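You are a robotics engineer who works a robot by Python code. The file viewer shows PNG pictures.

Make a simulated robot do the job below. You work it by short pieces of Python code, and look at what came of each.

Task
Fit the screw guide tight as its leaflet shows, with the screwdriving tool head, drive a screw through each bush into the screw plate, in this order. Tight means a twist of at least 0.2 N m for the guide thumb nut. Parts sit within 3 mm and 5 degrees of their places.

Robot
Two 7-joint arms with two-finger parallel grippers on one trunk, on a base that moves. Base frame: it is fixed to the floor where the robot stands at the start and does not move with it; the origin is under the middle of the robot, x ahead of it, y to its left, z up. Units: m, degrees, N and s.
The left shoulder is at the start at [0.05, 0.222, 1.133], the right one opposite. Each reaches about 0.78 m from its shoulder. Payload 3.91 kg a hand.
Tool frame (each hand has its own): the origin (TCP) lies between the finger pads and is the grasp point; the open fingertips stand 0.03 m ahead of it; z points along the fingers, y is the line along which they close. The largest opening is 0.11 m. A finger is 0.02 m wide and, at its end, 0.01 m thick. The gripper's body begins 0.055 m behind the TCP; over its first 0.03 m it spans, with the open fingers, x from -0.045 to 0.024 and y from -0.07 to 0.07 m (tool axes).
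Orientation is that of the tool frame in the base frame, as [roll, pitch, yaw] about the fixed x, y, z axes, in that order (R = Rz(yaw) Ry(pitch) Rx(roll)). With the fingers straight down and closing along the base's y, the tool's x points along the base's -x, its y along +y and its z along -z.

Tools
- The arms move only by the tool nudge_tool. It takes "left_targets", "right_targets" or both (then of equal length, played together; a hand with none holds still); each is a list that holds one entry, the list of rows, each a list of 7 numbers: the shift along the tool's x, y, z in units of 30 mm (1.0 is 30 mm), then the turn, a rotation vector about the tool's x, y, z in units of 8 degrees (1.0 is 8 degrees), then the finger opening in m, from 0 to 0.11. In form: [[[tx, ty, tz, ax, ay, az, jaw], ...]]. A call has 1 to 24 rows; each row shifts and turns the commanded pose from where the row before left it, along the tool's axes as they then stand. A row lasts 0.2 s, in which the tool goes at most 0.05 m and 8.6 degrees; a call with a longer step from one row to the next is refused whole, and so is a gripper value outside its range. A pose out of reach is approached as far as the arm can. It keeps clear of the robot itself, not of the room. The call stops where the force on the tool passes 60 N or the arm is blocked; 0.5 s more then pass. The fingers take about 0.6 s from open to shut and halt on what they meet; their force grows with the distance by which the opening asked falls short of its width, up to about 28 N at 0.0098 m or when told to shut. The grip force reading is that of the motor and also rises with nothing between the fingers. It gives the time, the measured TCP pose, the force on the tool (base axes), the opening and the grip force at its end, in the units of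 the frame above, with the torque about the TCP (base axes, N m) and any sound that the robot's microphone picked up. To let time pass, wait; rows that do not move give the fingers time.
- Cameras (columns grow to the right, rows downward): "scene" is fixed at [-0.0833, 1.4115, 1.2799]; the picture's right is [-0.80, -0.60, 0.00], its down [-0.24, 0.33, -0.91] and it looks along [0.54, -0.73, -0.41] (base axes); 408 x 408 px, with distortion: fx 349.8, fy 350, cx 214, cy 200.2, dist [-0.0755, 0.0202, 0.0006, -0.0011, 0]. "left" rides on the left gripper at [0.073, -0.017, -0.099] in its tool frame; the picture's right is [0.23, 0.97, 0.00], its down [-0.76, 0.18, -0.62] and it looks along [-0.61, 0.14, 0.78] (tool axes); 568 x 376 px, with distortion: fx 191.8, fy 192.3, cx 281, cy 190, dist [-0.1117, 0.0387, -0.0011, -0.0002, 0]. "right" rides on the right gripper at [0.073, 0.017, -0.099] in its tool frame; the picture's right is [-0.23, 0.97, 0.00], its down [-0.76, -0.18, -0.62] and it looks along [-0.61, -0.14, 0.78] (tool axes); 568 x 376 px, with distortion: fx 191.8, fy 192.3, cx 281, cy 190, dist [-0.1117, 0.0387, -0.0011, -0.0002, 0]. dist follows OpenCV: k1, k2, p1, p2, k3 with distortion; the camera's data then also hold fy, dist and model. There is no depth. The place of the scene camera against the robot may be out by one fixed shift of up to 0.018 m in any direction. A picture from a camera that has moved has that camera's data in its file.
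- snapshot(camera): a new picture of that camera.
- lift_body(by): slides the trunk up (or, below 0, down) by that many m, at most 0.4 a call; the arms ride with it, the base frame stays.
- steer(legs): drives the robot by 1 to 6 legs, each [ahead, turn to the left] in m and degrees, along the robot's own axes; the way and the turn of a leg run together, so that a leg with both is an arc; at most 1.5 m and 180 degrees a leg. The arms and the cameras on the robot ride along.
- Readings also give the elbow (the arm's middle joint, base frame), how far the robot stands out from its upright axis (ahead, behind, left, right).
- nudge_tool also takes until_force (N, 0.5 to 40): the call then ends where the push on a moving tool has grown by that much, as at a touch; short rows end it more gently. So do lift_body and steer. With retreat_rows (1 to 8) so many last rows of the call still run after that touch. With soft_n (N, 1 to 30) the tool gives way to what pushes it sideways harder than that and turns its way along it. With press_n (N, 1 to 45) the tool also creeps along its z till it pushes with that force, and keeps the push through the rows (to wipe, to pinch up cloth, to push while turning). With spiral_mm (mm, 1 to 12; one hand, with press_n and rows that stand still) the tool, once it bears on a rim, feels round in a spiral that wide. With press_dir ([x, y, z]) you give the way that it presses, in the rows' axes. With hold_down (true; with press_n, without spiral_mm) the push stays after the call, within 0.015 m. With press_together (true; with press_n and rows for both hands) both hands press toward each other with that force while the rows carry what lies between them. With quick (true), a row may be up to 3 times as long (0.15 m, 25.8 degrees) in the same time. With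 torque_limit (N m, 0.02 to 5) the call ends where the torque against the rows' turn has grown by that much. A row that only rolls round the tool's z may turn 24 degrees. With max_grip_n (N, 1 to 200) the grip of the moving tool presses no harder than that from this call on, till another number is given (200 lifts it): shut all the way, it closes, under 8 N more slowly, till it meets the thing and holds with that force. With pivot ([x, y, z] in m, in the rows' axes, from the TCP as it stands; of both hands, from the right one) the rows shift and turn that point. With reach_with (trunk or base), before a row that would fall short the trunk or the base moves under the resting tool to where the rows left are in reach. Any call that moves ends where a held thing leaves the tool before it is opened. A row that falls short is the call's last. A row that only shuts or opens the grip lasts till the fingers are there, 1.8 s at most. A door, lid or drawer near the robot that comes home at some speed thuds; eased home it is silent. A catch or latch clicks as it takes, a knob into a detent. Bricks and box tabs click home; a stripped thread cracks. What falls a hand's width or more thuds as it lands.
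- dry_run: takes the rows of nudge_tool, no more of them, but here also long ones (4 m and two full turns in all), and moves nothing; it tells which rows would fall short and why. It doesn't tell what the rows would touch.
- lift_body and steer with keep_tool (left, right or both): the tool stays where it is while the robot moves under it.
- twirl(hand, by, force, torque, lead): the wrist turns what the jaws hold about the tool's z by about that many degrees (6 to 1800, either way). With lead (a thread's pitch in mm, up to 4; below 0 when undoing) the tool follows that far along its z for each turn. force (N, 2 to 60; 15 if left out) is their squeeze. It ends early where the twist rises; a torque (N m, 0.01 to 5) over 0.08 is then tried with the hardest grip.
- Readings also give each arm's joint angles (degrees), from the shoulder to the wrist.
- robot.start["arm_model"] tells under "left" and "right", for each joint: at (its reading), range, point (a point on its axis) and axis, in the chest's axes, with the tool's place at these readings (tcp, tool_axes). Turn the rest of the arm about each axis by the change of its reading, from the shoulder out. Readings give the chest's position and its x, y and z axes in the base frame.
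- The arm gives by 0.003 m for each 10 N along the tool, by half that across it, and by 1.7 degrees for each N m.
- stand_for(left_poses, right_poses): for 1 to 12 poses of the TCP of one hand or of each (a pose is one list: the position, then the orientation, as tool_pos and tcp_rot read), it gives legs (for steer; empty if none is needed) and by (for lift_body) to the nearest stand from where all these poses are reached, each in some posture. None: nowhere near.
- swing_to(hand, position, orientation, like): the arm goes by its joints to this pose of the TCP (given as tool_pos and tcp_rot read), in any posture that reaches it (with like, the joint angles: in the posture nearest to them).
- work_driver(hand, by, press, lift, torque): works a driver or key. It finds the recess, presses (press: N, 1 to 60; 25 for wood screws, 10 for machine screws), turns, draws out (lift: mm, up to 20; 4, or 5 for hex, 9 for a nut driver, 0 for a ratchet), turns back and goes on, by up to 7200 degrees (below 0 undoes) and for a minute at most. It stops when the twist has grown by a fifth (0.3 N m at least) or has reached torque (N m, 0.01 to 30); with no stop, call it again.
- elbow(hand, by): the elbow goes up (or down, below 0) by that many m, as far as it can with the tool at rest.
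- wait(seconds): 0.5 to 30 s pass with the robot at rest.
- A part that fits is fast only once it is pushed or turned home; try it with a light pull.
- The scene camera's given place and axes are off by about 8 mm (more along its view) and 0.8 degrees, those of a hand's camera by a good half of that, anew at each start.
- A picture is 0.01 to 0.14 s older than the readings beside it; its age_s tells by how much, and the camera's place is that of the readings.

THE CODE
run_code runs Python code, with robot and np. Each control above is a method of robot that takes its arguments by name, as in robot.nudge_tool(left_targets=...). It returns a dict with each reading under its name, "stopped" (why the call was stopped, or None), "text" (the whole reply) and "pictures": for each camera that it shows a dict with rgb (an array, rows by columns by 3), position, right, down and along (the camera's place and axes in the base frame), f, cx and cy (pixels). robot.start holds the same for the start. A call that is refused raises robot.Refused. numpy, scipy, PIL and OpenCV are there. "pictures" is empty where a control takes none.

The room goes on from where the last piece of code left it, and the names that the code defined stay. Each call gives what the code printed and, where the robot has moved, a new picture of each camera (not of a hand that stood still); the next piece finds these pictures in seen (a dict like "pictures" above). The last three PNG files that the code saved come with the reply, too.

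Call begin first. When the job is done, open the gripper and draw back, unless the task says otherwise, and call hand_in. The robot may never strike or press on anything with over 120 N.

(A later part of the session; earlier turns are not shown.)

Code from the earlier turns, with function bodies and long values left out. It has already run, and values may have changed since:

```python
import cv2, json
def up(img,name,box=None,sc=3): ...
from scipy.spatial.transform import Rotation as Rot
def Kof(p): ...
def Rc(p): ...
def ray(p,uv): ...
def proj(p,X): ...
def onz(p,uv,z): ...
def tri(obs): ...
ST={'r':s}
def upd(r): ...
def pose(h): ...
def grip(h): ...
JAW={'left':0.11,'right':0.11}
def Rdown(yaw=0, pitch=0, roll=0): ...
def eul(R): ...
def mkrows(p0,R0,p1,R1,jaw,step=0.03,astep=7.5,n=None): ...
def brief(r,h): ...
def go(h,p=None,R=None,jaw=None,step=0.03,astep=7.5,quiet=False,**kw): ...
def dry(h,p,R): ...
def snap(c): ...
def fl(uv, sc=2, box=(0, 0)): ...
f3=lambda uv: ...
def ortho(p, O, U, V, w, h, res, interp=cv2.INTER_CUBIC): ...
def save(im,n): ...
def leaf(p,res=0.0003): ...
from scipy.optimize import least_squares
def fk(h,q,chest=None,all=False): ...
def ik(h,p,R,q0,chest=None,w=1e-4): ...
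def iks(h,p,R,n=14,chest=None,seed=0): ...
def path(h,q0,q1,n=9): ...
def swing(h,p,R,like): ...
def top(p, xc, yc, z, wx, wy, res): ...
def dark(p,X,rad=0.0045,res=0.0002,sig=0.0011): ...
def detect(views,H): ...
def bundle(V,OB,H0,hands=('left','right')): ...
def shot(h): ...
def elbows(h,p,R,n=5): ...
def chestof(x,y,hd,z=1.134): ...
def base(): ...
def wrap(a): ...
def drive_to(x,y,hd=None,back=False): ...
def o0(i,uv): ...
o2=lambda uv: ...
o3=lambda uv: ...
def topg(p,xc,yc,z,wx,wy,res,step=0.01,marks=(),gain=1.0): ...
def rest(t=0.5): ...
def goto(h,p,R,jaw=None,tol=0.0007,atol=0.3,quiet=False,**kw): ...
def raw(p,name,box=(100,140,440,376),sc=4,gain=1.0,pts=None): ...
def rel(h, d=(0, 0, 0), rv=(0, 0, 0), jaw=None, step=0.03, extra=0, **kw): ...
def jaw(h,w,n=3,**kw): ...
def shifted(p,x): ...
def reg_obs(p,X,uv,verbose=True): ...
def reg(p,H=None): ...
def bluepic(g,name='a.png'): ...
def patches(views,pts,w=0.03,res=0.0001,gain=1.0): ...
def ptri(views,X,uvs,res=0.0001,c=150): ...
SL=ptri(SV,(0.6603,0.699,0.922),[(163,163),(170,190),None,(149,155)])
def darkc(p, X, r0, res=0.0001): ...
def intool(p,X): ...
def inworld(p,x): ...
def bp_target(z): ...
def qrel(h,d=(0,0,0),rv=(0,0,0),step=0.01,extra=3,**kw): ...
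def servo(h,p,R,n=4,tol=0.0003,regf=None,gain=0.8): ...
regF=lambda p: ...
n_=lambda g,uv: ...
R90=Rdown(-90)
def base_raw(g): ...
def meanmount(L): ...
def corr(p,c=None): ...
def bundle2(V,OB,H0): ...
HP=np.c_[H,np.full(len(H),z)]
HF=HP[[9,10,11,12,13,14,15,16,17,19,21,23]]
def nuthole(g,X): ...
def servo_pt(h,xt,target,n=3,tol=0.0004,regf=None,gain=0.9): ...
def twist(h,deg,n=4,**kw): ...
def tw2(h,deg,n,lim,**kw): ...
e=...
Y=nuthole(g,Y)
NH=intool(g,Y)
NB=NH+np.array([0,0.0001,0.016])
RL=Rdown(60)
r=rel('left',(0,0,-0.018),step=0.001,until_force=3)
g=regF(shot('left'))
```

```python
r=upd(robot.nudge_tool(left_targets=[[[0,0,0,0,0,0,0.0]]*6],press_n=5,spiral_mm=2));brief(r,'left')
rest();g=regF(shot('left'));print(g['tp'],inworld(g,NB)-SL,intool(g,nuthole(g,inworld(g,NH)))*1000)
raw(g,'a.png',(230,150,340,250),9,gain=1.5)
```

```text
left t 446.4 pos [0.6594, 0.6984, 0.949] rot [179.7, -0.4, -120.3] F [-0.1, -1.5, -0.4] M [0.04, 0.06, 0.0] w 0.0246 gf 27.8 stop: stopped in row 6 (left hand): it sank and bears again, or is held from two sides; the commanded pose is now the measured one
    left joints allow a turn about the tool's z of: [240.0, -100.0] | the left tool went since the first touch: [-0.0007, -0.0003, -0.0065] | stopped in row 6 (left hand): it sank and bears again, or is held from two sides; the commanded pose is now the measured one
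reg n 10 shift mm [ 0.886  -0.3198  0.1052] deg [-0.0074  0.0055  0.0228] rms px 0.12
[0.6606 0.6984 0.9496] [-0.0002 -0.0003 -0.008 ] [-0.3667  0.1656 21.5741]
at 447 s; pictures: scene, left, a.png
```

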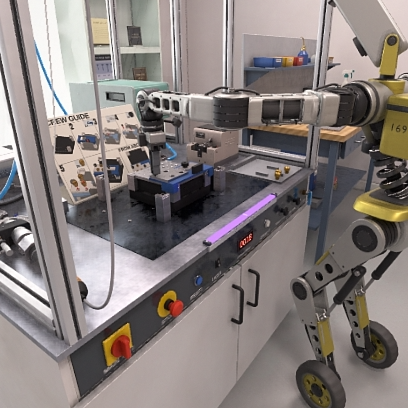

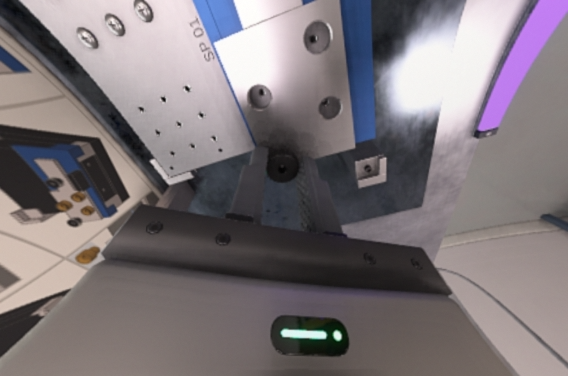

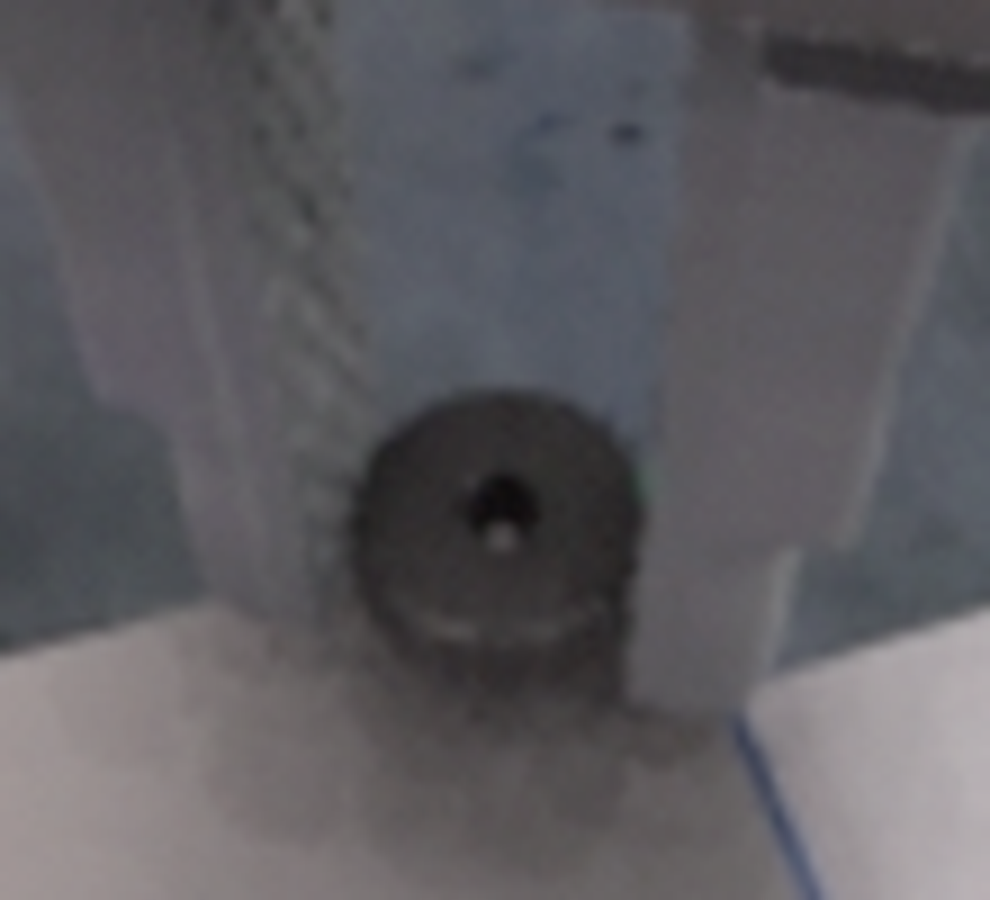

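```python
r=upd(robot.nudge_tool(left_targets=[[[0,0,0,0,0,0,0.0]]*3+[[0,0,0,0,0,1.0,0.0]]*15],press_n=4,torque_limit=0.2));brief(r,'left')
r=upd(robot.twirl(hand='left',by=1800,force=15,torque=0.3,lead=0.8));brief(r,'left')
print(r['left_joint angles'],r['left_elbow'])
JAW['left']=round(r['left_grip_width'],4)
g=shot('left');print(g['tp'])
raw(g,'a.png',(200,130,380,280),6,gain=1.3)
```

```text
left t 450.9 pos [0.66, 0.7003, 0.9484] rot [-179.8, 0.1, 119.9] F [-1.0, 1.4, 4.2] M [0.04, 0.09, 0.03] w 0.0246 gf 27.9 stop: None
    left joints allow a turn about the tool's z of: [120.0, -220.0]
left t 515.9 pos [0.6592, 0.6992, 0.945] rot [-179.1, 0.0, 19.1] F [-0.4, -0.3, -0.7] M [0.0, -0.01, 0.0] w 0.0395 gf 0.1 stop: None
    fingers rolled: 1180.0 | strokes: 8
[49.5, 70.6, -30.9, 67.1, 69.3, -103.5, -154.9] [0.3804, 0.7054, 1.077]
[0.6596 0.6989 0.9447]
at 516 s; pictures: scene, left, a.png
```

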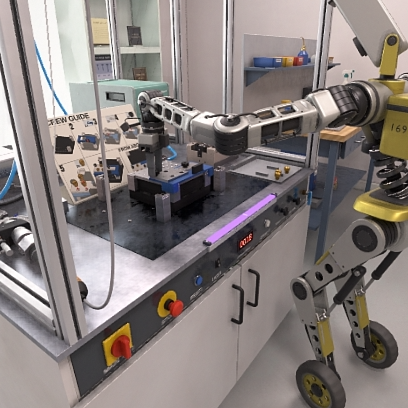

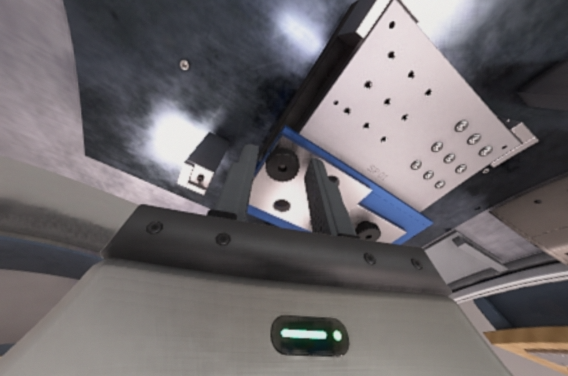

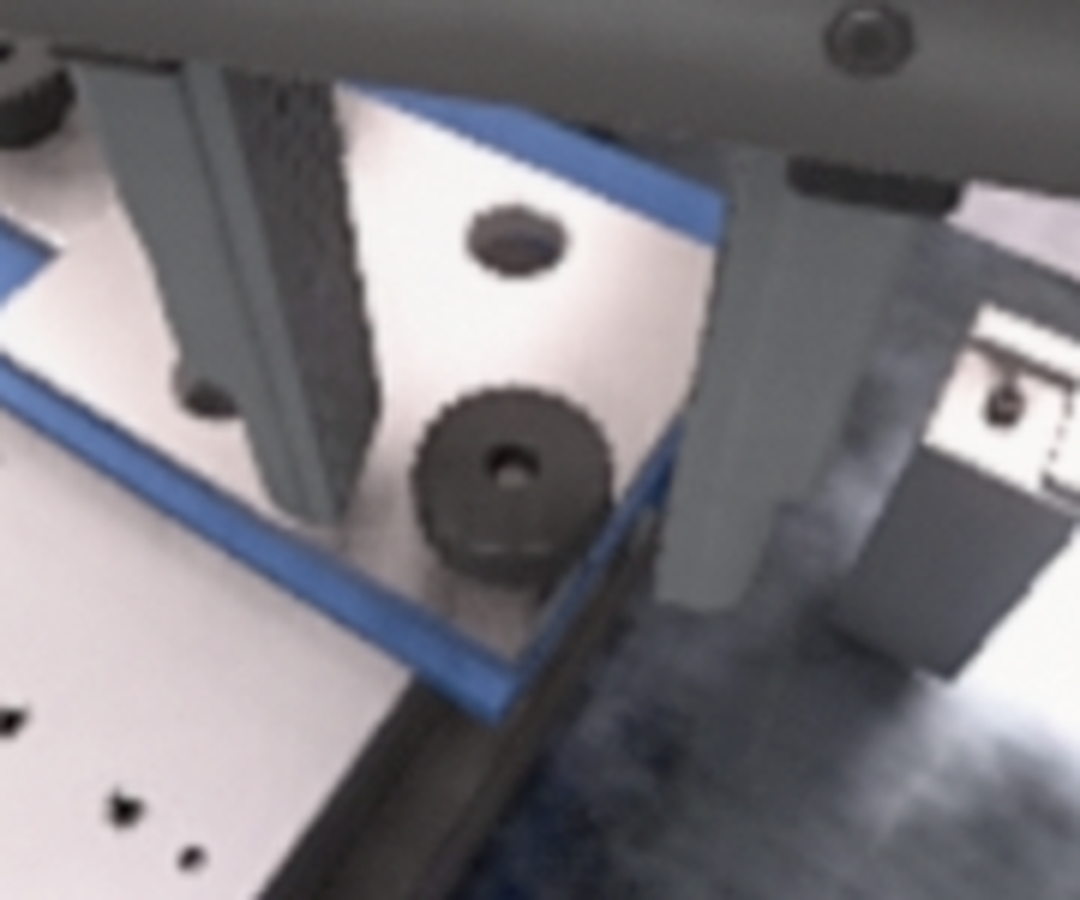

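```python
def upright(h,xt,target,dz=0,regf=None):
    g=(regf or regF)(shot(h));zt=g['tR'][:,2];ax=np.cross(zt,[0,0,-1]);rv=np.degrees(ax)
    R1=Rot.from_rotvec(ax).as_matrix()@g['tR'];e=np.array(target)[:2]-(g['tp']+R1@np.array(xt))[:2]
    print('tilt',rv,'shift',e*1000);qrel(h,np.r_[e,dz],rv)
upright('left',NH,SL)
r=upd(robot.twirl(hand='left',by=1080,force=15,torque=0.3,lead=0.8));brief(r,'left')
print(r['left_joint angles'],r['left_elbow'])
JAW['left']=round(r['left_grip_width'],4)
g=shot('left');print(g['tp'])
raw(g,'a.png',(200,130,380,280),6,gain=1.3)
```

```text
reg n 7 shift mm [ 0.2509 -0.6888  0.5447] deg [-0.0127 -0.0194 -0.0416] rms px 0.26
tilt [-0.9022 -0.3122 -0.    ] shift [0.3003 1.0173]
left t 548.3 pos [0.6598, 0.6996, 0.9445] rot [-180.0, 0.5, 176.1] F [-0.1, 0.1, -0.5] M [0.0, 0.01, 0.0] w 0.0395 gf 0.1 stop: the twist at the wrist rose to the torque asked for
    fingers rolled: 203.0 | strokes: 4 | stopped: the twist at the wrist rose to the torque asked for
[41.3, 63.7, -11.3, 67.2, 57.3, -109.8, -2.0] [0.3827, 0.6915, 1.0456]
[0.6608 0.6993 0.945 ]
at 548 s; pictures: scene, left, a.png
```

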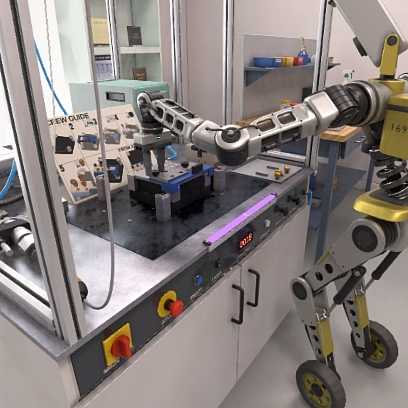

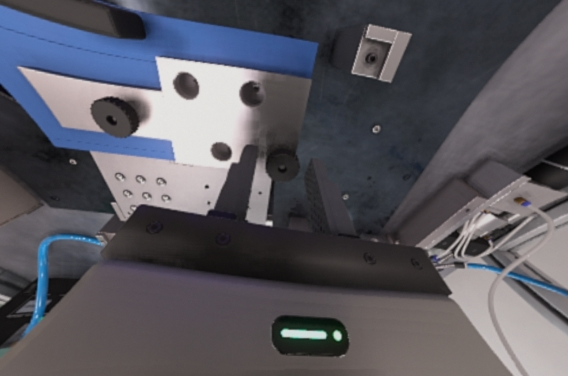

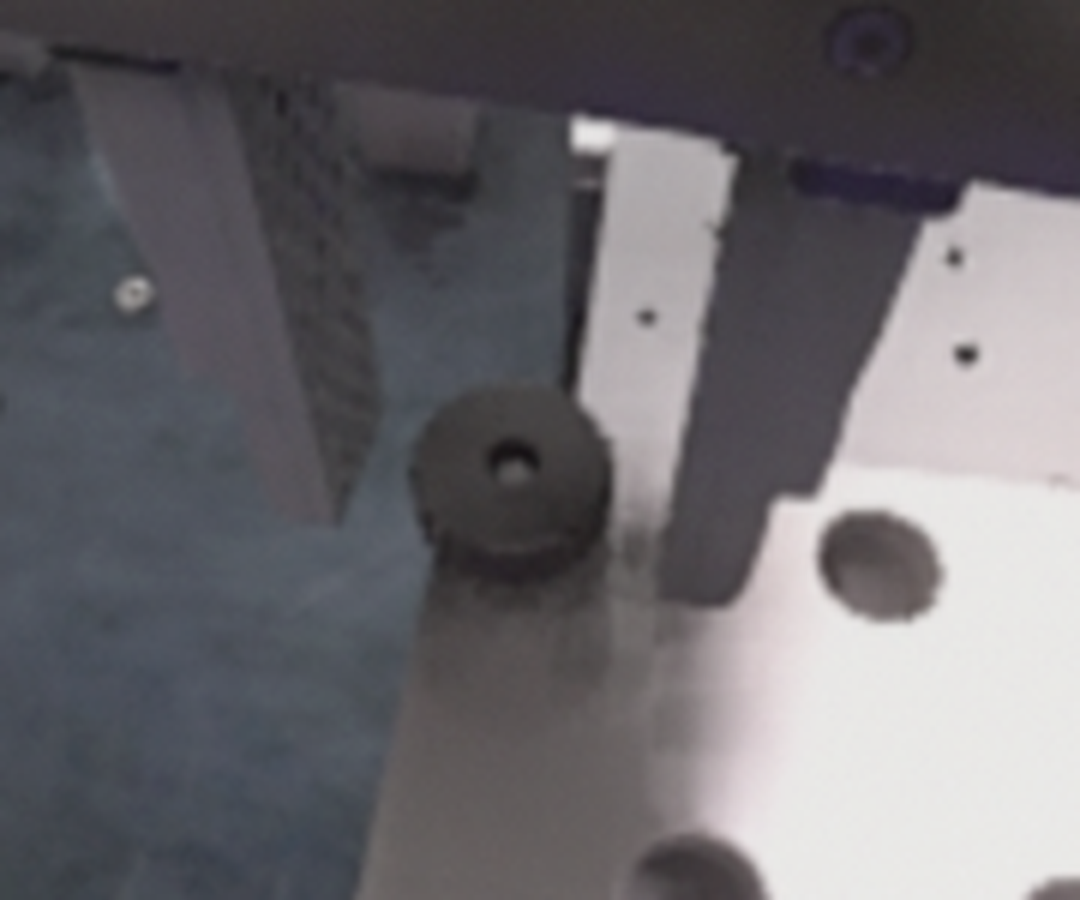

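```python
qrel('left',(0,0,-0.001))
r=jaw('left',0.0,4,max_grip_n=200)
r=tw2('left',40,12,0.5)
r=tw2('left',20,6,0.5)
r=jaw('left',0.04,3)
r=qrel('left',(0,0,0.045),step=0.012,extra=0)
r=go('left',(0.638,0.625,0.99),R90,jaw=0.11,quiet=True)
r=upd(robot.elbow(hand='left',by=0.08));print(r['left_joint angles'],r['left_elbow']);rest()
g=regF(shot('left'));g6=g
save(topg(g,0.635,0.615,0.908,0.13,0.23,0.00018,marks=list(HP[[0,2,7]])),'a.png')
for j in (0,2,7): print(HP[j],darkc(g,np.r_[HP[j][:2],0.908],0.007))
```

```text
left t 550.4 pos [0.6611, 0.6988, 0.9443] rot [180.0, 0.5, 176.2] F [0.1, 0.4, 0.2] M [0.0, -0.02, 0.03] w 0.0246 gf 28.1 stop: None
    left joints allow a turn about the tool's z of: [170.0, -170.0]
turned 39.6 F [-0.4, 0.7, 0.0] M [0.02, -0.03, 0.29] None
turned 20.0 F [-0.2, 0.4, 0.1] M [0.03, -0.01, 0.26] None
left t 556.4 pos [0.6608, 0.6993, 0.9442] rot [179.7, 0.3, 115.9] F [-0.2, 0.1, -0.6] M [0.01, 0.0, 0.0] w 0.0402 gf 0.1 stop: None
    left joints allow a turn about the tool's z of: [110.0, -230.0]
[115.3, 77.7, -112.8, 83.8, 94.9, -92.4, -66.4] [0.3644, 0.7212, 1.1659]
reg n 11 shift mm [-0.2639 -0.4351  0.2265] deg [-0.015  -0.0077  0.0555] rms px 0.18
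[0.6157 0.6712 0.8879] (array([0.6156, 0.671 , 0.908 ]), np.float64(0.008259357826613894))
[0.6163 0.6272 0.8879] (array([0.6161, 0.629 , 0.908 ]), np.float64(0.008647206217237698))
[0.6621 0.6497 0.8879] (array([0.661 , 0.6508, 0.908 ]), np.float64(0.009110045917815111))
at 562 s; pictures: scene, left, a.png
```

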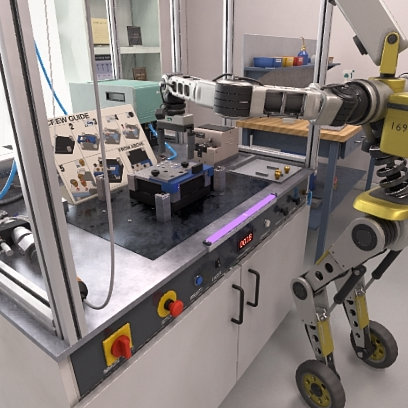

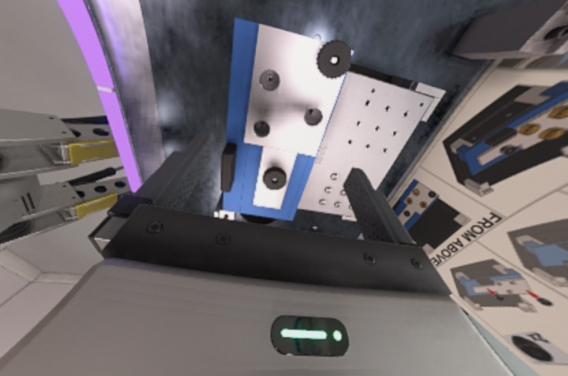

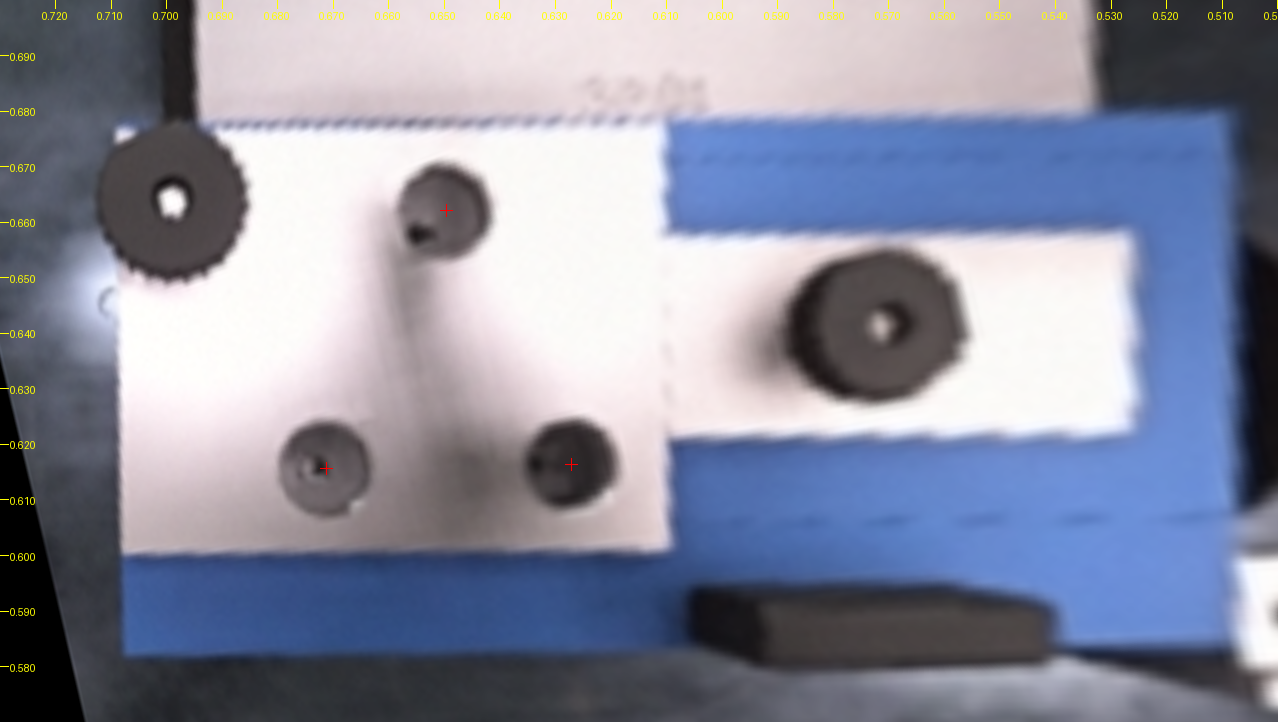

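```python
def gold(im):
    im=im.astype('f4');return (im[...,0]-im[...,2])/(im.sum(2)/3+30)
def bushfit(g,X,r0=0.012,res=0.0001,show=None):
    w=0.044;im=top(g,X[0],X[1],X[2],w,w,res);G=cv2.GaussianBlur(gold(im),(0,0),2)
    from scipy.ndimage import map_coordinates
    cd=g['position'][:2]-np.array(X[:2]);a0=np.arctan2(-cd[1],-cd[0])
    c=np.array(X[:2],float)
    for it in range(3):
        pts=[]
        for a in a0+np.radians(np.linspace(-95,95,39)):
            rr=np.arange(r0-0.004,r0+0.004,0.0001);P=c+rr[:,None]*np.array([np.cos(a),np.sin(a)])
            v=map_coordinates(G,[(X[0]+w/2-P[:,0])/res,(X[1]+w/2-P[:,1])/res],order=1,mode='nearest')
            hi=v[:45].max();lo=np.median(v[-10:])
            if hi-lo<0.25: continue
            k=np.where(v>(hi+lo)/2)[0][-1];pts.append(P[k])
        pts=np.array(pts)
        o=least_squares(lambda x:np.r_[(np.linalg.norm(pts-x[:2],axis=1)-x[2])/0.0003,(x[2]-r0)/0.0001],np.r_[c,r0],loss='soft_l1',x_scale=0.001);c=o.x[:2]
    return np.r_[c,X[2]],o.x[2],len(pts)
r=go('left',(0.47,0.25,0.97),R90,jaw=0.04,quiet=True)
r=go('left',(0.459,0.166,0.878),R90,quiet=True,step=0.02);rest()
g=shot('left');B3=np.array((0.4589,0.1656,0.832));B3,rr,n=bushfit(g,B3);print(B3,rr,n)
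save(topg(g,0.46,0.195,0.832,0.06,0.12,0.0001,marks=[B3]),'a.png')
e=B3-inworld(g,(0,0,intool(g,B3)[2]))
r=qrel('left',(e[0],e[1],0.868-g['tp'][2]));r=jaw('left',0.008,3)
r=rel('left',(0,0,-0.012),step=0.001,until_force=2.0)
rest();g=shot('left');print(g['tp'][2]-0.03)
```

```text
[0.4583 0.1649 0.832 ] 0.00948454237919667 39
left t 569.4 pos [0.4583, 0.166, 0.8684] rot [-179.9, 0.4, 90.0] F [-0.5, -0.5, -0.2] M [-0.01, 0.02, 0.01] w 0.0086 gf 0.1 stop: None
    left joints allow a turn about the tool's z of: [180.0, -160.0]
left t 571.7 pos [0.4602, 0.1653, 0.8637] rot [-179.9, 0.4, 90.0] F [1.2, 0.4, 1.3] M [0.03, -0.03, 0.03] w 0.0086 gf 0.0 stop: stopped in row 9 (left hand): the force on the tool changed by as much as was asked; the commanded pose now lies on the row's line, as far along as the tool got
    left joints allow a turn about the tool's z of: [180.0, -160.0] | stopped in row 9 (left hand): the force on the tool changed by as much as was asked; the commanded pose now lies on the row's line, as far along as the tool got
0.833248967572476
at 572 s; pictures: scene, left, a.png
```

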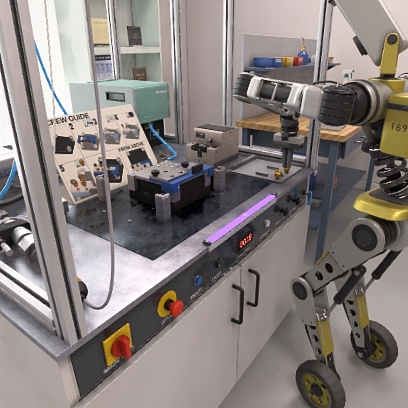

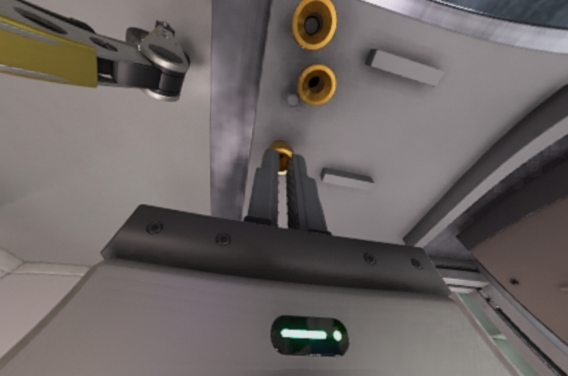

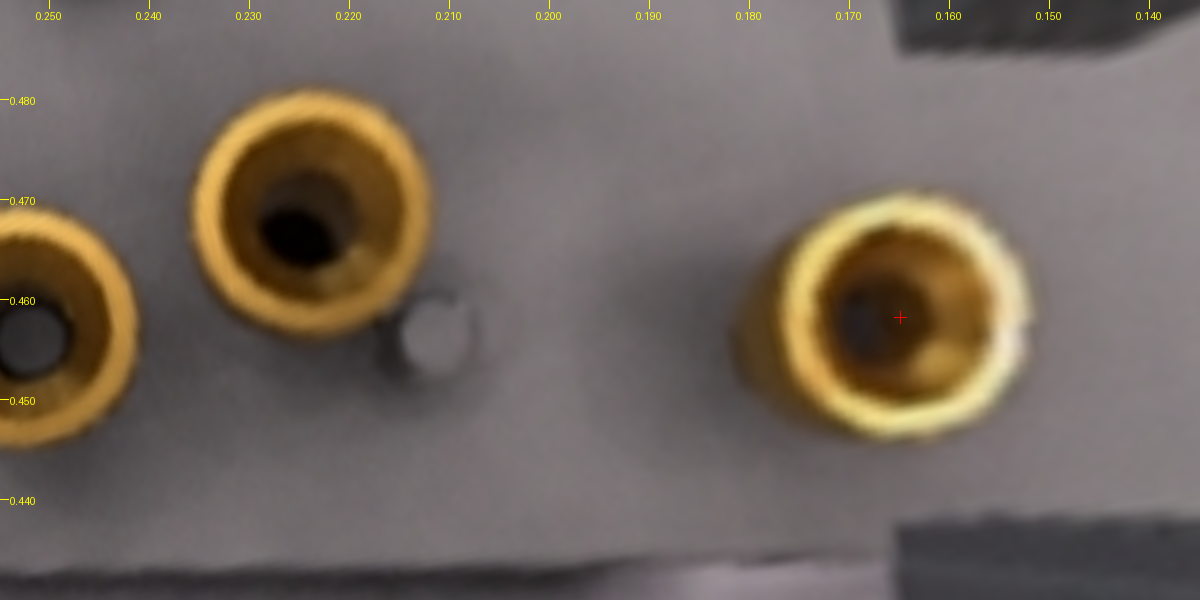

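```python
from scipy.ndimage import map_coordinates
from scipy.optimize import minimize
def ringfit(g,X,rm=0.0107,dr=0.0025,search=0.004,res=0.0001,ch=0):
    w=0.05;im=cv2.GaussianBlur(top(g,X[0],X[1],X[2],w,w,res)[...,ch].astype('f4'),(0,0),3)
    a=np.linspace(0,2*np.pi,48,endpoint=False);U=np.c_[np.cos(a),np.sin(a)]
    def at(c,r):
        P=c+r*U;return map_coordinates(im,[(X[0]+w/2-P[:,0])/res,(X[1]+w/2-P[:,1])/res],order=1,mode='nearest')
    def sc(c): 
        m=at(c,rm);return np.mean(np.tanh((m-at(c,rm-dr))/60)+np.tanh((m-at(c,rm+dr))/60))
    c0=np.array(X[:2]);gr=np.arange(-search,search+1e-9,0.0004)
    best=max(((sc(c0+(i,j)),i,j) for i in gr for j in gr));c1=c0+best[1:]
    gr=np.arange(-0.0005,0.00051,0.0001)
    best=max(((sc(c1+(i,j)),i,j) for i in gr for j in gr))
    return np.r_[c1+best[1:],X[2]],best[0]
def pick_bush(X,R=R90,first=False):
    X=np.array(X,float)
    g=shot('left');X,sc=ringfit(g,X);print('bush',X,round(sc,2))
    e=X-inworld(g,(0,0,intool(g,X)[2]))
    qrel('left',(e[0],e[1],X[2]+0.034-g['tp'][2]),step=0.006)
    g=shot('left');X,sc=ringfit(g,X);print(intool(g,X)*1000,round(sc,2))
    e=X-inworld(g,(0,0,intool(g,X)[2]))
    r=qrel('left',(e[0]*0.7,e[1]*0.7,X[2]+0.0215-g['tp'][2]),step=0.003,until_force=4)
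    g=shot('left');X,sc=ringfit(g,X);print(intool(g,X)*1000,round(sc,2))
    if np.abs(intool(g,X)[:2]).max()>0.0009:
        e=X-inworld(g,(0,0,intool(g,X)[2]));qrel('left',(e[0]*0.8,e[1]*0.8,0))
    jaw('left',0.0,4)
    g=shot('left');X,sc=ringfit(g,X);BH=intool(g,X);print('held',BH*1000)
    r=qrel('left',(0,0,0.025),step=0.003,until_force=8);rest()
    g=shot('left');X,sc=ringfit(g,inworld(g,BH));BH=intool(g,X);print('lifted',BH*1000,ST['r']['left_force'])
    save(np.hstack([topg(g,X[0],X[1],X[2],0.05,0.05,0.0001,marks=[X]),raw(g,None,(233,150,333,250),5)]),'a.png')
    return BH
r=qrel('left',(0,0,0.005));r=jaw('left',0.038,3)
BH=pick_bush((0.4585,0.165,0.833))
```

```text
left t 574.0 pos [0.4602, 0.1651, 0.8682] rot [-179.9, 0.4, 90.0] F [-0.2, 0.4, -0.9] M [-0.02, -0.01, 0.03] w 0.0377 gf 0.0 stop: None
    left joints allow a turn about the tool's z of: [180.0, -160.0]
bush [0.4583 0.1665 0.833 ] 1.88
[-1.7329 -0.1657 34.3697] 1.88
[-0.8489  0.1439 22.2973] 1.89
left t 577.9 pos [0.4588, 0.1675, 0.8549] rot [-179.9, 0.4, 90.0] F [1.0, -0.5, 0.4] M [0.02, 0.01, 0.01] w 0.0228 gf 28.2 stop: None
    left joints allow a turn about the tool's z of: [180.0, -160.0]
held [-0.9466  0.3478 22.3483]
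lifted [-0.9466  0.3478 22.3483] [-0.2, -0.8, -0.8]
at 581 s; pictures: scene, left, a.png
```

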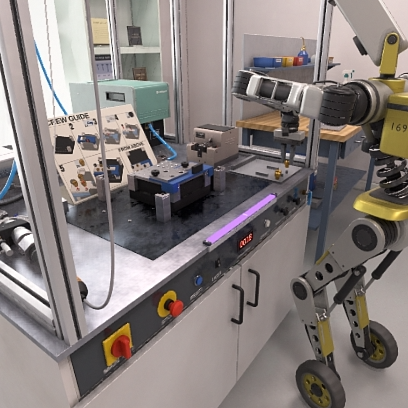

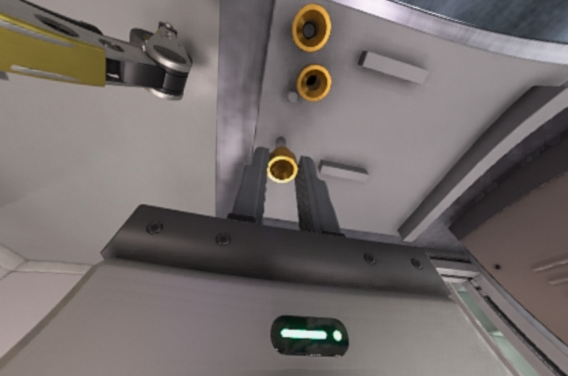

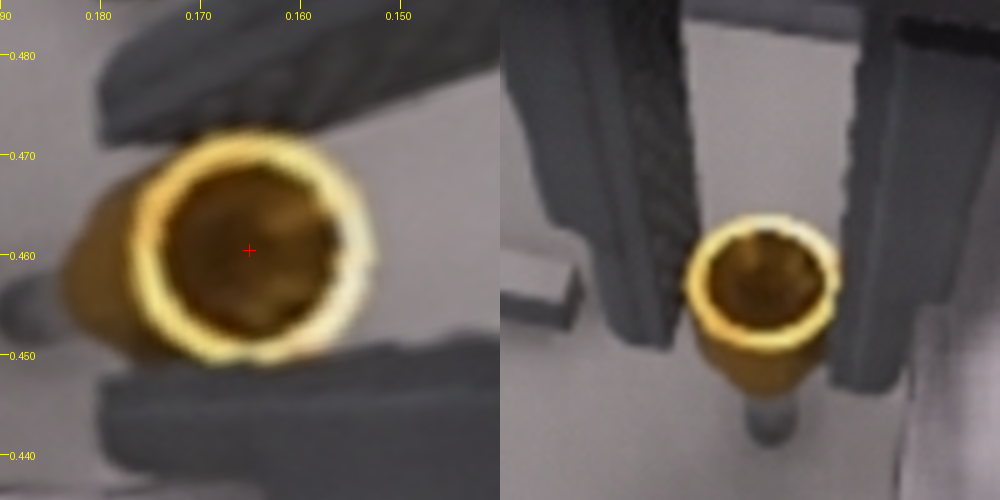

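```python
def place_bush(BH,T,R=R90):
    BB=BH+np.array([0,0,0.027])
    p=np.r_[(np.r_[T[:2],0]-R@BB)[:2],0.99]
    p0,_=pose('left')
    go('left',(p0[0]+0.02,p0[1]+0.02,0.99),R90,quiet=True,step=0.02)
    go('left',p,R,quiet=True,step=0.025);rest()
    g=regF(shot('left'));e=np.array(T[:2])-inworld(g,BB)[:2]
    qrel('left',(e[0],e[1],0.9125-inworld(g,BB)[2]),step=0.008)
    g=servo_pt('left',BB,T,n=3,gain=0.7)
    r=rel('left',(0,0,-0.024),step=0.001,until_force=4)
    rest();g=regF(shot('left'));print(g['tp'],'top',inworld(g,BH),'off',(inworld(g,BB)[:2]-T[:2])*1000)
    raw(g,'a.png',(180,150,380,300),5,gain=1.2)
    return g
g=place_bush(BH,np.array((0.6619,0.6498)))
```

```text
reg n 11 shift mm [-0.7102 -0.2744  0.196 ] deg [-0.0026  0.0039  0.0011] rms px 0.16
reg n 11 shift mm [-0.2002 -0.6258  0.2525] deg [ 0.0009  0.0042 -0.0098] rms px 0.16
  err mm [-1.4952  1.9963] z 0.9124
reg n 11 shift mm [-0.7257 -0.5219  0.3642] deg [-0.0067  0.      0.0093] rms px 0.16
  err mm [-0.9727  0.4275] z 0.9125
reg n 11 shift mm [-0.375  -0.4316 -0.8818] deg [ 0.0058  0.0378 -0.0108] rms px 0.22
  err mm [0.1606 0.074 ] z 0.9136
Traceback (most recent call last):
  File "code71", line 15, in <module>
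    g=place_bush(BH,np.array((0.6619,0.6498)))
  File "code71", line 11, in place_bush
    r=rel('left',(0,0,-0.024),step=0.001,until_force=4)
  File "code29", line 8, in rel
    r=upd(robot.nudge_tool(**{h+'_targets':[rows]},**kw));brief(r,h);return r
          ~~~~~~~~~~~~~~~~^^^^^^^^^^^^^^^^^^^^^^^^^^^^^^
Refused: the rows must be a list of 1 to 24 entries
at 591 s; pictures: scene, left
```

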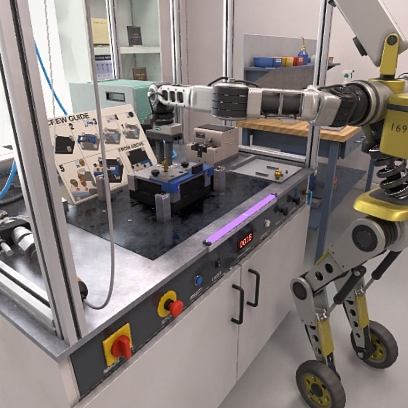

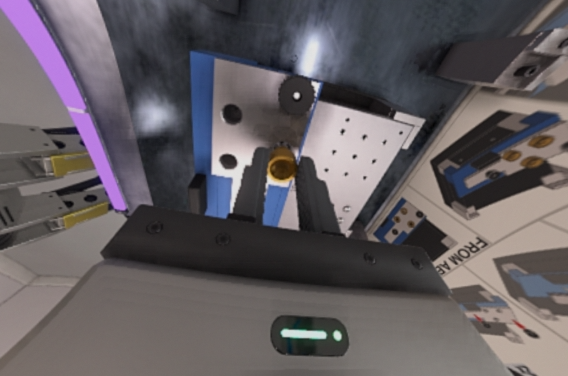

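```python
def lower_bush(BH,T):
    BB=BH+np.array([0,0,0.027])
    r=rel('left',(0,0,-0.025),step=0.0012,until_force=4)
    rest();g=regF(shot('left'));print(g['tp'],'top',inworld(g,BH),'off',(inworld(g,BB)[:2]-T[:2])*1000)
    raw(g,'a.png',(180,150,380,300),5,gain=1.2);return g
TB=[np.array((0.6619,0.6498)),np.array((0.6157,0.6712)),np.array((0.6163,0.6271))]
g=lower_bush(BH,TB[0])
```

```text
left t 595.4 pos [0.6617, 0.652, 0.9438] rot [179.9, -0.2, 90.1] F [-0.4, -0.3, 0.2] M [-0.03, 0.01, 0.02] w 0.0228 gf 28.4 stop: stopped in row 20 (left hand): the force on the tool changed by as much as was asked; the commanded pose now lies on the row's line, as far along as the tool got
    left joints allow a turn about the tool's z of: [90.0, -240.0] | stopped in row 20 (left hand): the force on the tool changed by as much as was asked; the commanded pose now lies on the row's line, as far along as the tool got
reg n 10 shift mm [-0.1649 -0.3376 -0.2918] deg [ 0.0037  0.0239 -0.0214] rms px 0.17
[0.6616 0.6511 0.9432] top [0.662  0.6502 0.9208] off [0.2055 0.4176]
at 596 s; pictures: scene, left, a.png
```

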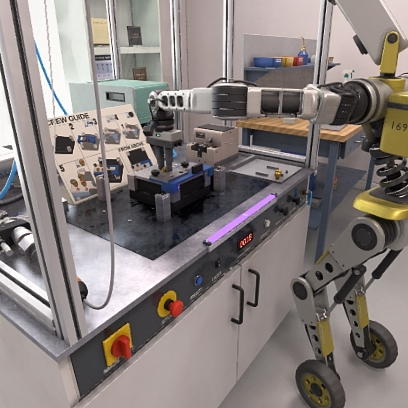

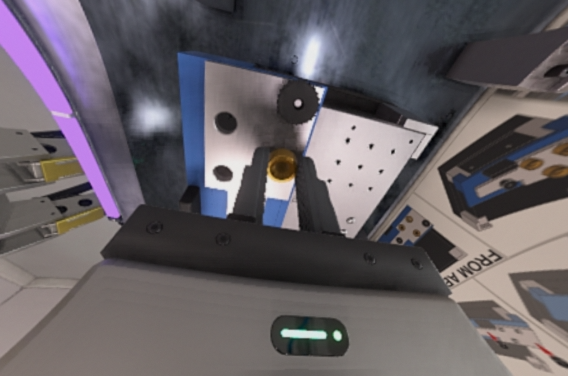

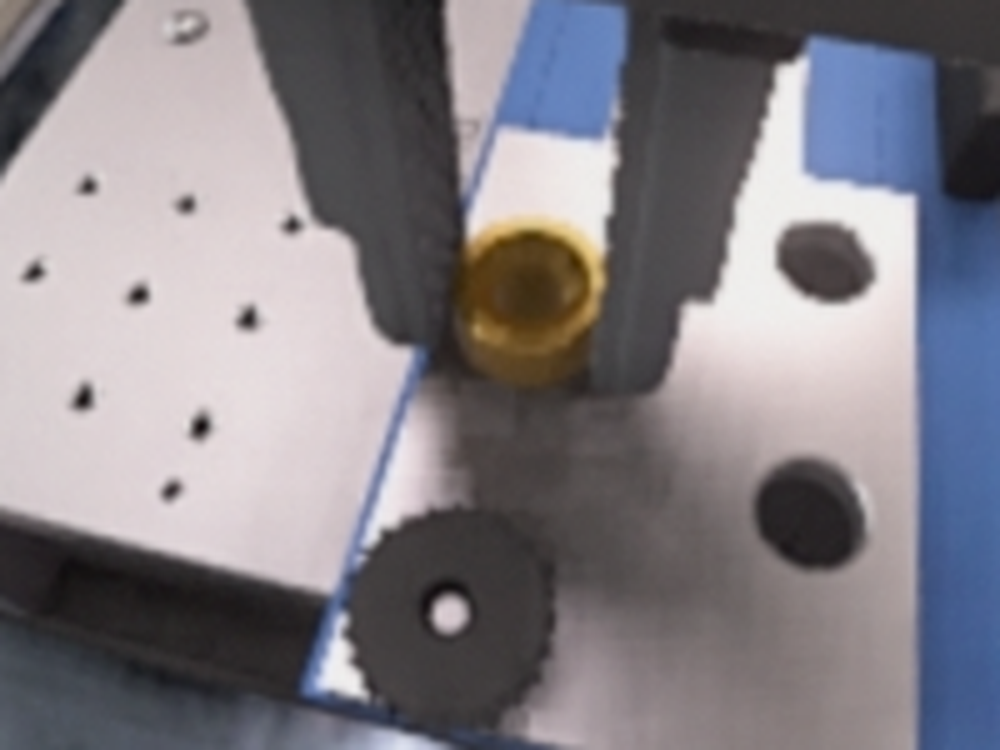

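```python
def seat_release(BH):
    r=upd(robot.nudge_tool(left_targets=[[[0,0,0,0,0,0,0.0]]*7],press_n=14));brief(r,'left')
    g=regF(shot('left'));X,sc=ringfit(g,inworld(g,BH));print('top',inworld(g,BH),intool(g,X)*1000)
    qrel('left',(0,0,0.003),extra=1)
    jaw('left',0.034,3)
    qrel('left',(0,0,0.045),step=0.01,extra=0)
seat_release(BH)
r=go('left',(0.48,0.27,0.97),R90,jaw=0.038,quiet=True)
r=go('left',(0.4685,0.224,0.878),R90,quiet=True,step=0.02);rest()
BH=pick_bush((0.4688,0.2240,0.833))
```

```text
left t 597.4 pos [0.6626, 0.6515, 0.9429] rot [179.6, -0.2, 90.1] F [-2.1, 2.5, 12.8] M [0.0, 0.08, -0.01] w 0.0228 gf 27.8 stop: None
    left joints allow a turn about the tool's z of: [90.0, -240.0]
reg n 10 shift mm [-0.7121 -0.6074  0.1998] deg [ 0.0007  0.0038 -0.0009] rms px 0.19
top [0.6624 0.65   0.9196] [-1.5465  0.2471 22.3462]
left t 599.8 pos [0.6627, 0.6517, 0.943] rot [179.9, -0.2, 90.0] F [0.3, 0.0, -1.0] M [0.04, 0.03, 0.04] w 0.0339 gf 0.0 stop: None
    left joints allow a turn about the tool's z of: [90.0, -240.0]
bush [0.469  0.2253 0.833 ] 1.83
[-0.6004 -0.8146 35.1414] 1.89
[-0.2683  0.0703 20.8905] 1.91
left t 610.9 pos [0.4695, 0.2246, 0.8541] rot [179.9, 0.1, 90.0] F [0.3, 0.3, 0.0] M [0.05, 0.01, 0.03] w 0.0229 gf 28.1 stop: None
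    left joints allow a turn about the tool's z of: [180.0, -160.0]
held [-0.2717  0.4706 20.8388]
lifted [-0.2717  0.4706 20.8388] [-0.4, 0.1, -0.2]
at 614 s; pictures: scene, left, a.png
```

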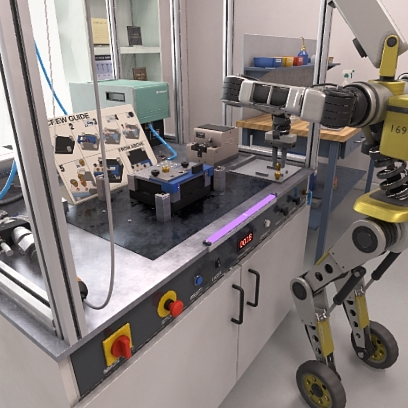

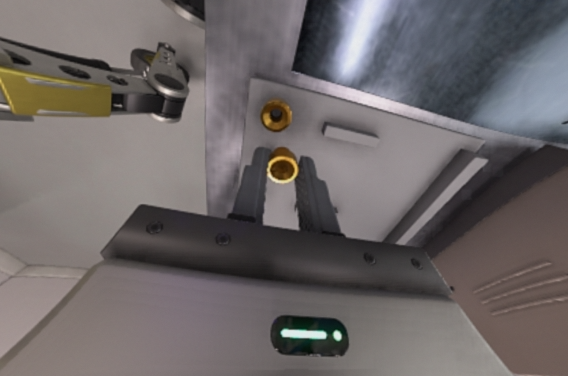

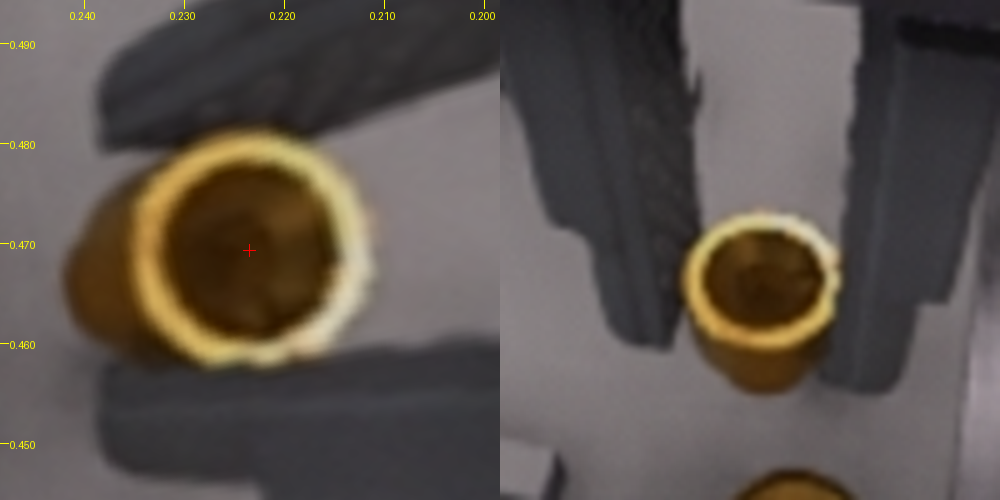

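```python
def place_bush(BH,T,R=R90):
    BB=BH+np.array([0,0,0.027])
    p=np.r_[(np.r_[T[:2],0]-R@BB)[:2],0.99]
    p0,_=pose('left')
    go('left',(p0[0]+0.02,p0[1]+0.02,0.99),R90,quiet=True,step=0.02)
    go('left',p,R,quiet=True,step=0.025);rest()
    g=regF(shot('left'));e=np.array(T[:2])-inworld(g,BB)[:2]
    qrel('left',(e[0]*0.7,e[1]*0.7,0.9125-inworld(g,BB)[2]),step=0.008)
    g=servo_pt('left',BB,T,n=4,gain=0.7)
    return lower_bush(BH,T)
g=place_bush(BH,TB[2])
```

```text
reg n 12 shift mm [-1.0511 -0.1389 -0.0937] deg [0.0359 0.0122 0.0314] rms px 0.17
reg n 12 shift mm [-0.2112  0.3002  0.2338] deg [ 0.0355 -0.0093  0.062 ] rms px 0.18
  err mm [ 0.6906 -1.1655] z 0.9129
reg n 12 shift mm [-0.3408 -0.4782 -0.0721] deg [ 0.0403  0.0239 -0.0071] rms px 0.18
  err mm [-0.3061  0.5114] z 0.9132
reg n 12 shift mm [-0.5462 -0.3664 -0.0608] deg [0.023  0.0076 0.0182] rms px 0.15
  err mm [ 0.2445 -0.4336] z 0.9129
reg n 12 shift mm [-0.6697 -0.0947 -0.1017] deg [0.0419 0.0107 0.0069] rms px 0.14
  err mm [-0.4511 -0.3521] z 0.913
reg n 12 shift mm [-0.707  -0.1001  0.    ] deg [0.0482 0.0102 0.0121] rms px 0.16
  err mm [-0.3239 -0.4952] z 0.9131
left t 627.7 pos [0.6153, 0.6281, 0.9501] rot [179.9, 0.0, 90.0] F [-0.2, 0.3, -0.7] M [0.04, -0.03, 0.01] w 0.0229 gf 28.1 stop: stopped in row 10 (left hand): the force on the tool changed by as much as was asked; the commanded pose now lies on the row's line, as far along as the tool got
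    left joints allow a turn about the tool's z of: [100.0, -230.0] | stopped in row 10 (left hand): the force on the tool changed by as much as was asked; the commanded pose now lies on the row's line, as far along as the tool got
reg n 12 shift mm [-0.0428 -0.0042  0.5337] deg [ 0.0257 -0.0121  0.0274] rms px 0.15
[0.6155 0.6277 0.9517] top [0.616  0.6274 0.9308] off [-0.2628  0.2571]
at 628 s; pictures: scene, left, a.png
```

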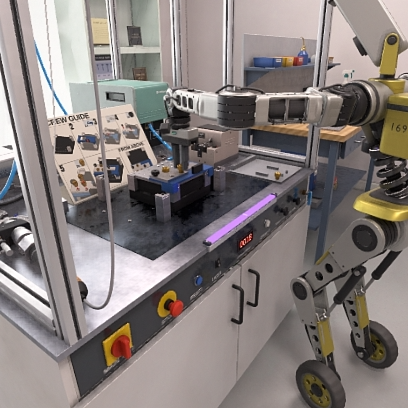

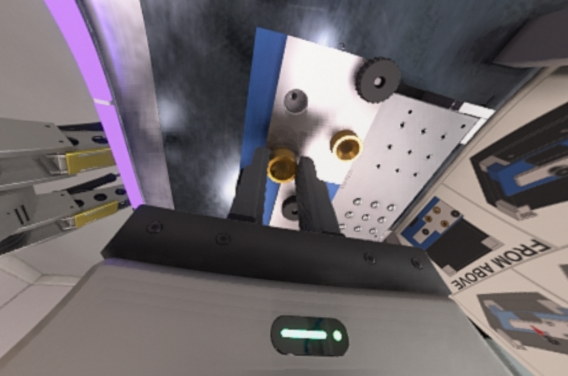

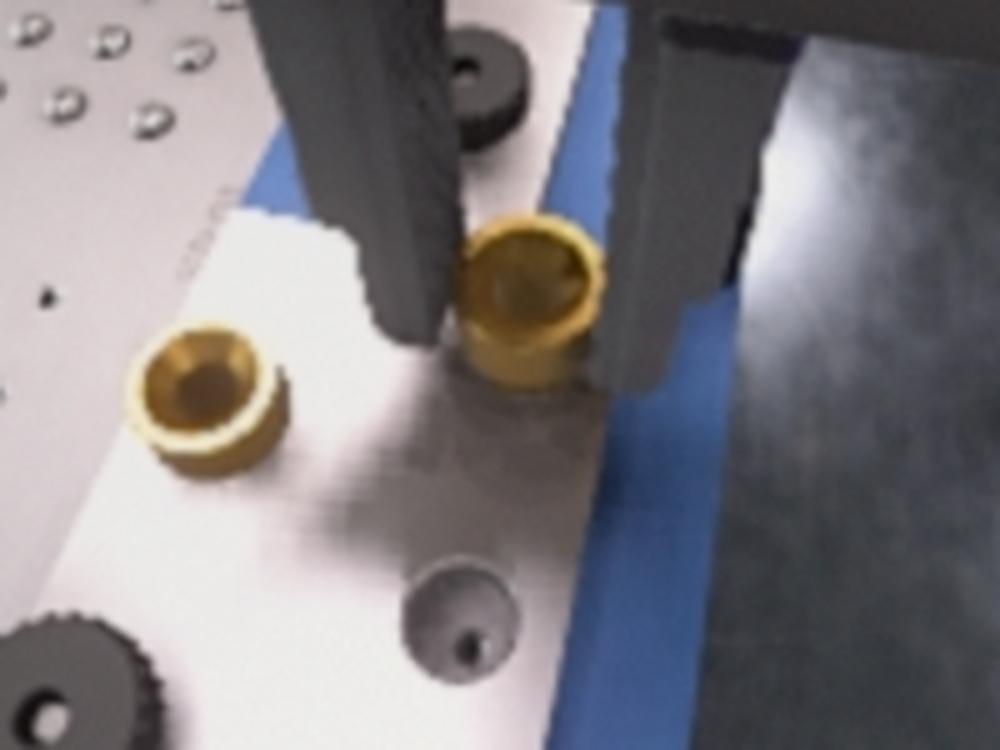

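```python
def spiral(BH,T,mm=1.5,n=6):
    r=upd(robot.nudge_tool(left_targets=[[[0,0,0,0,0,0,0.0]]*6],press_n=n,spiral_mm=mm));brief(r,'left')
    rest();g=regF(shot('left'));X,sc=ringfit(g,inworld(g,BH));print('top',inworld(g,BH),intool(g,X)*1000)
    raw(g,'a.png',(180,150,380,300),5,gain=1.2);return g
g=spiral(BH,TB[2])
```

```text
left t 646.0 pos [0.6167, 0.6279, 0.9405] rot [-179.7, 0.3, 89.6] F [-2.0, -0.8, 4.9] M [-0.08, -0.01, 0.01] w 0.0229 gf 27.8 stop: None
    left joints allow a turn about the tool's z of: [100.0, -230.0] | the left tool went since the first touch: [0.0003, -0.0001, -0.0002]
reg n 11 shift mm [-1.3368 -0.3846  0.1818] deg [-0.0031 -0.0082  0.0056] rms px 0.15
top [0.6161 0.6272 0.9201] [-0.3722  0.3711 20.8395]
at 647 s; pictures: scene, left, a.png
```

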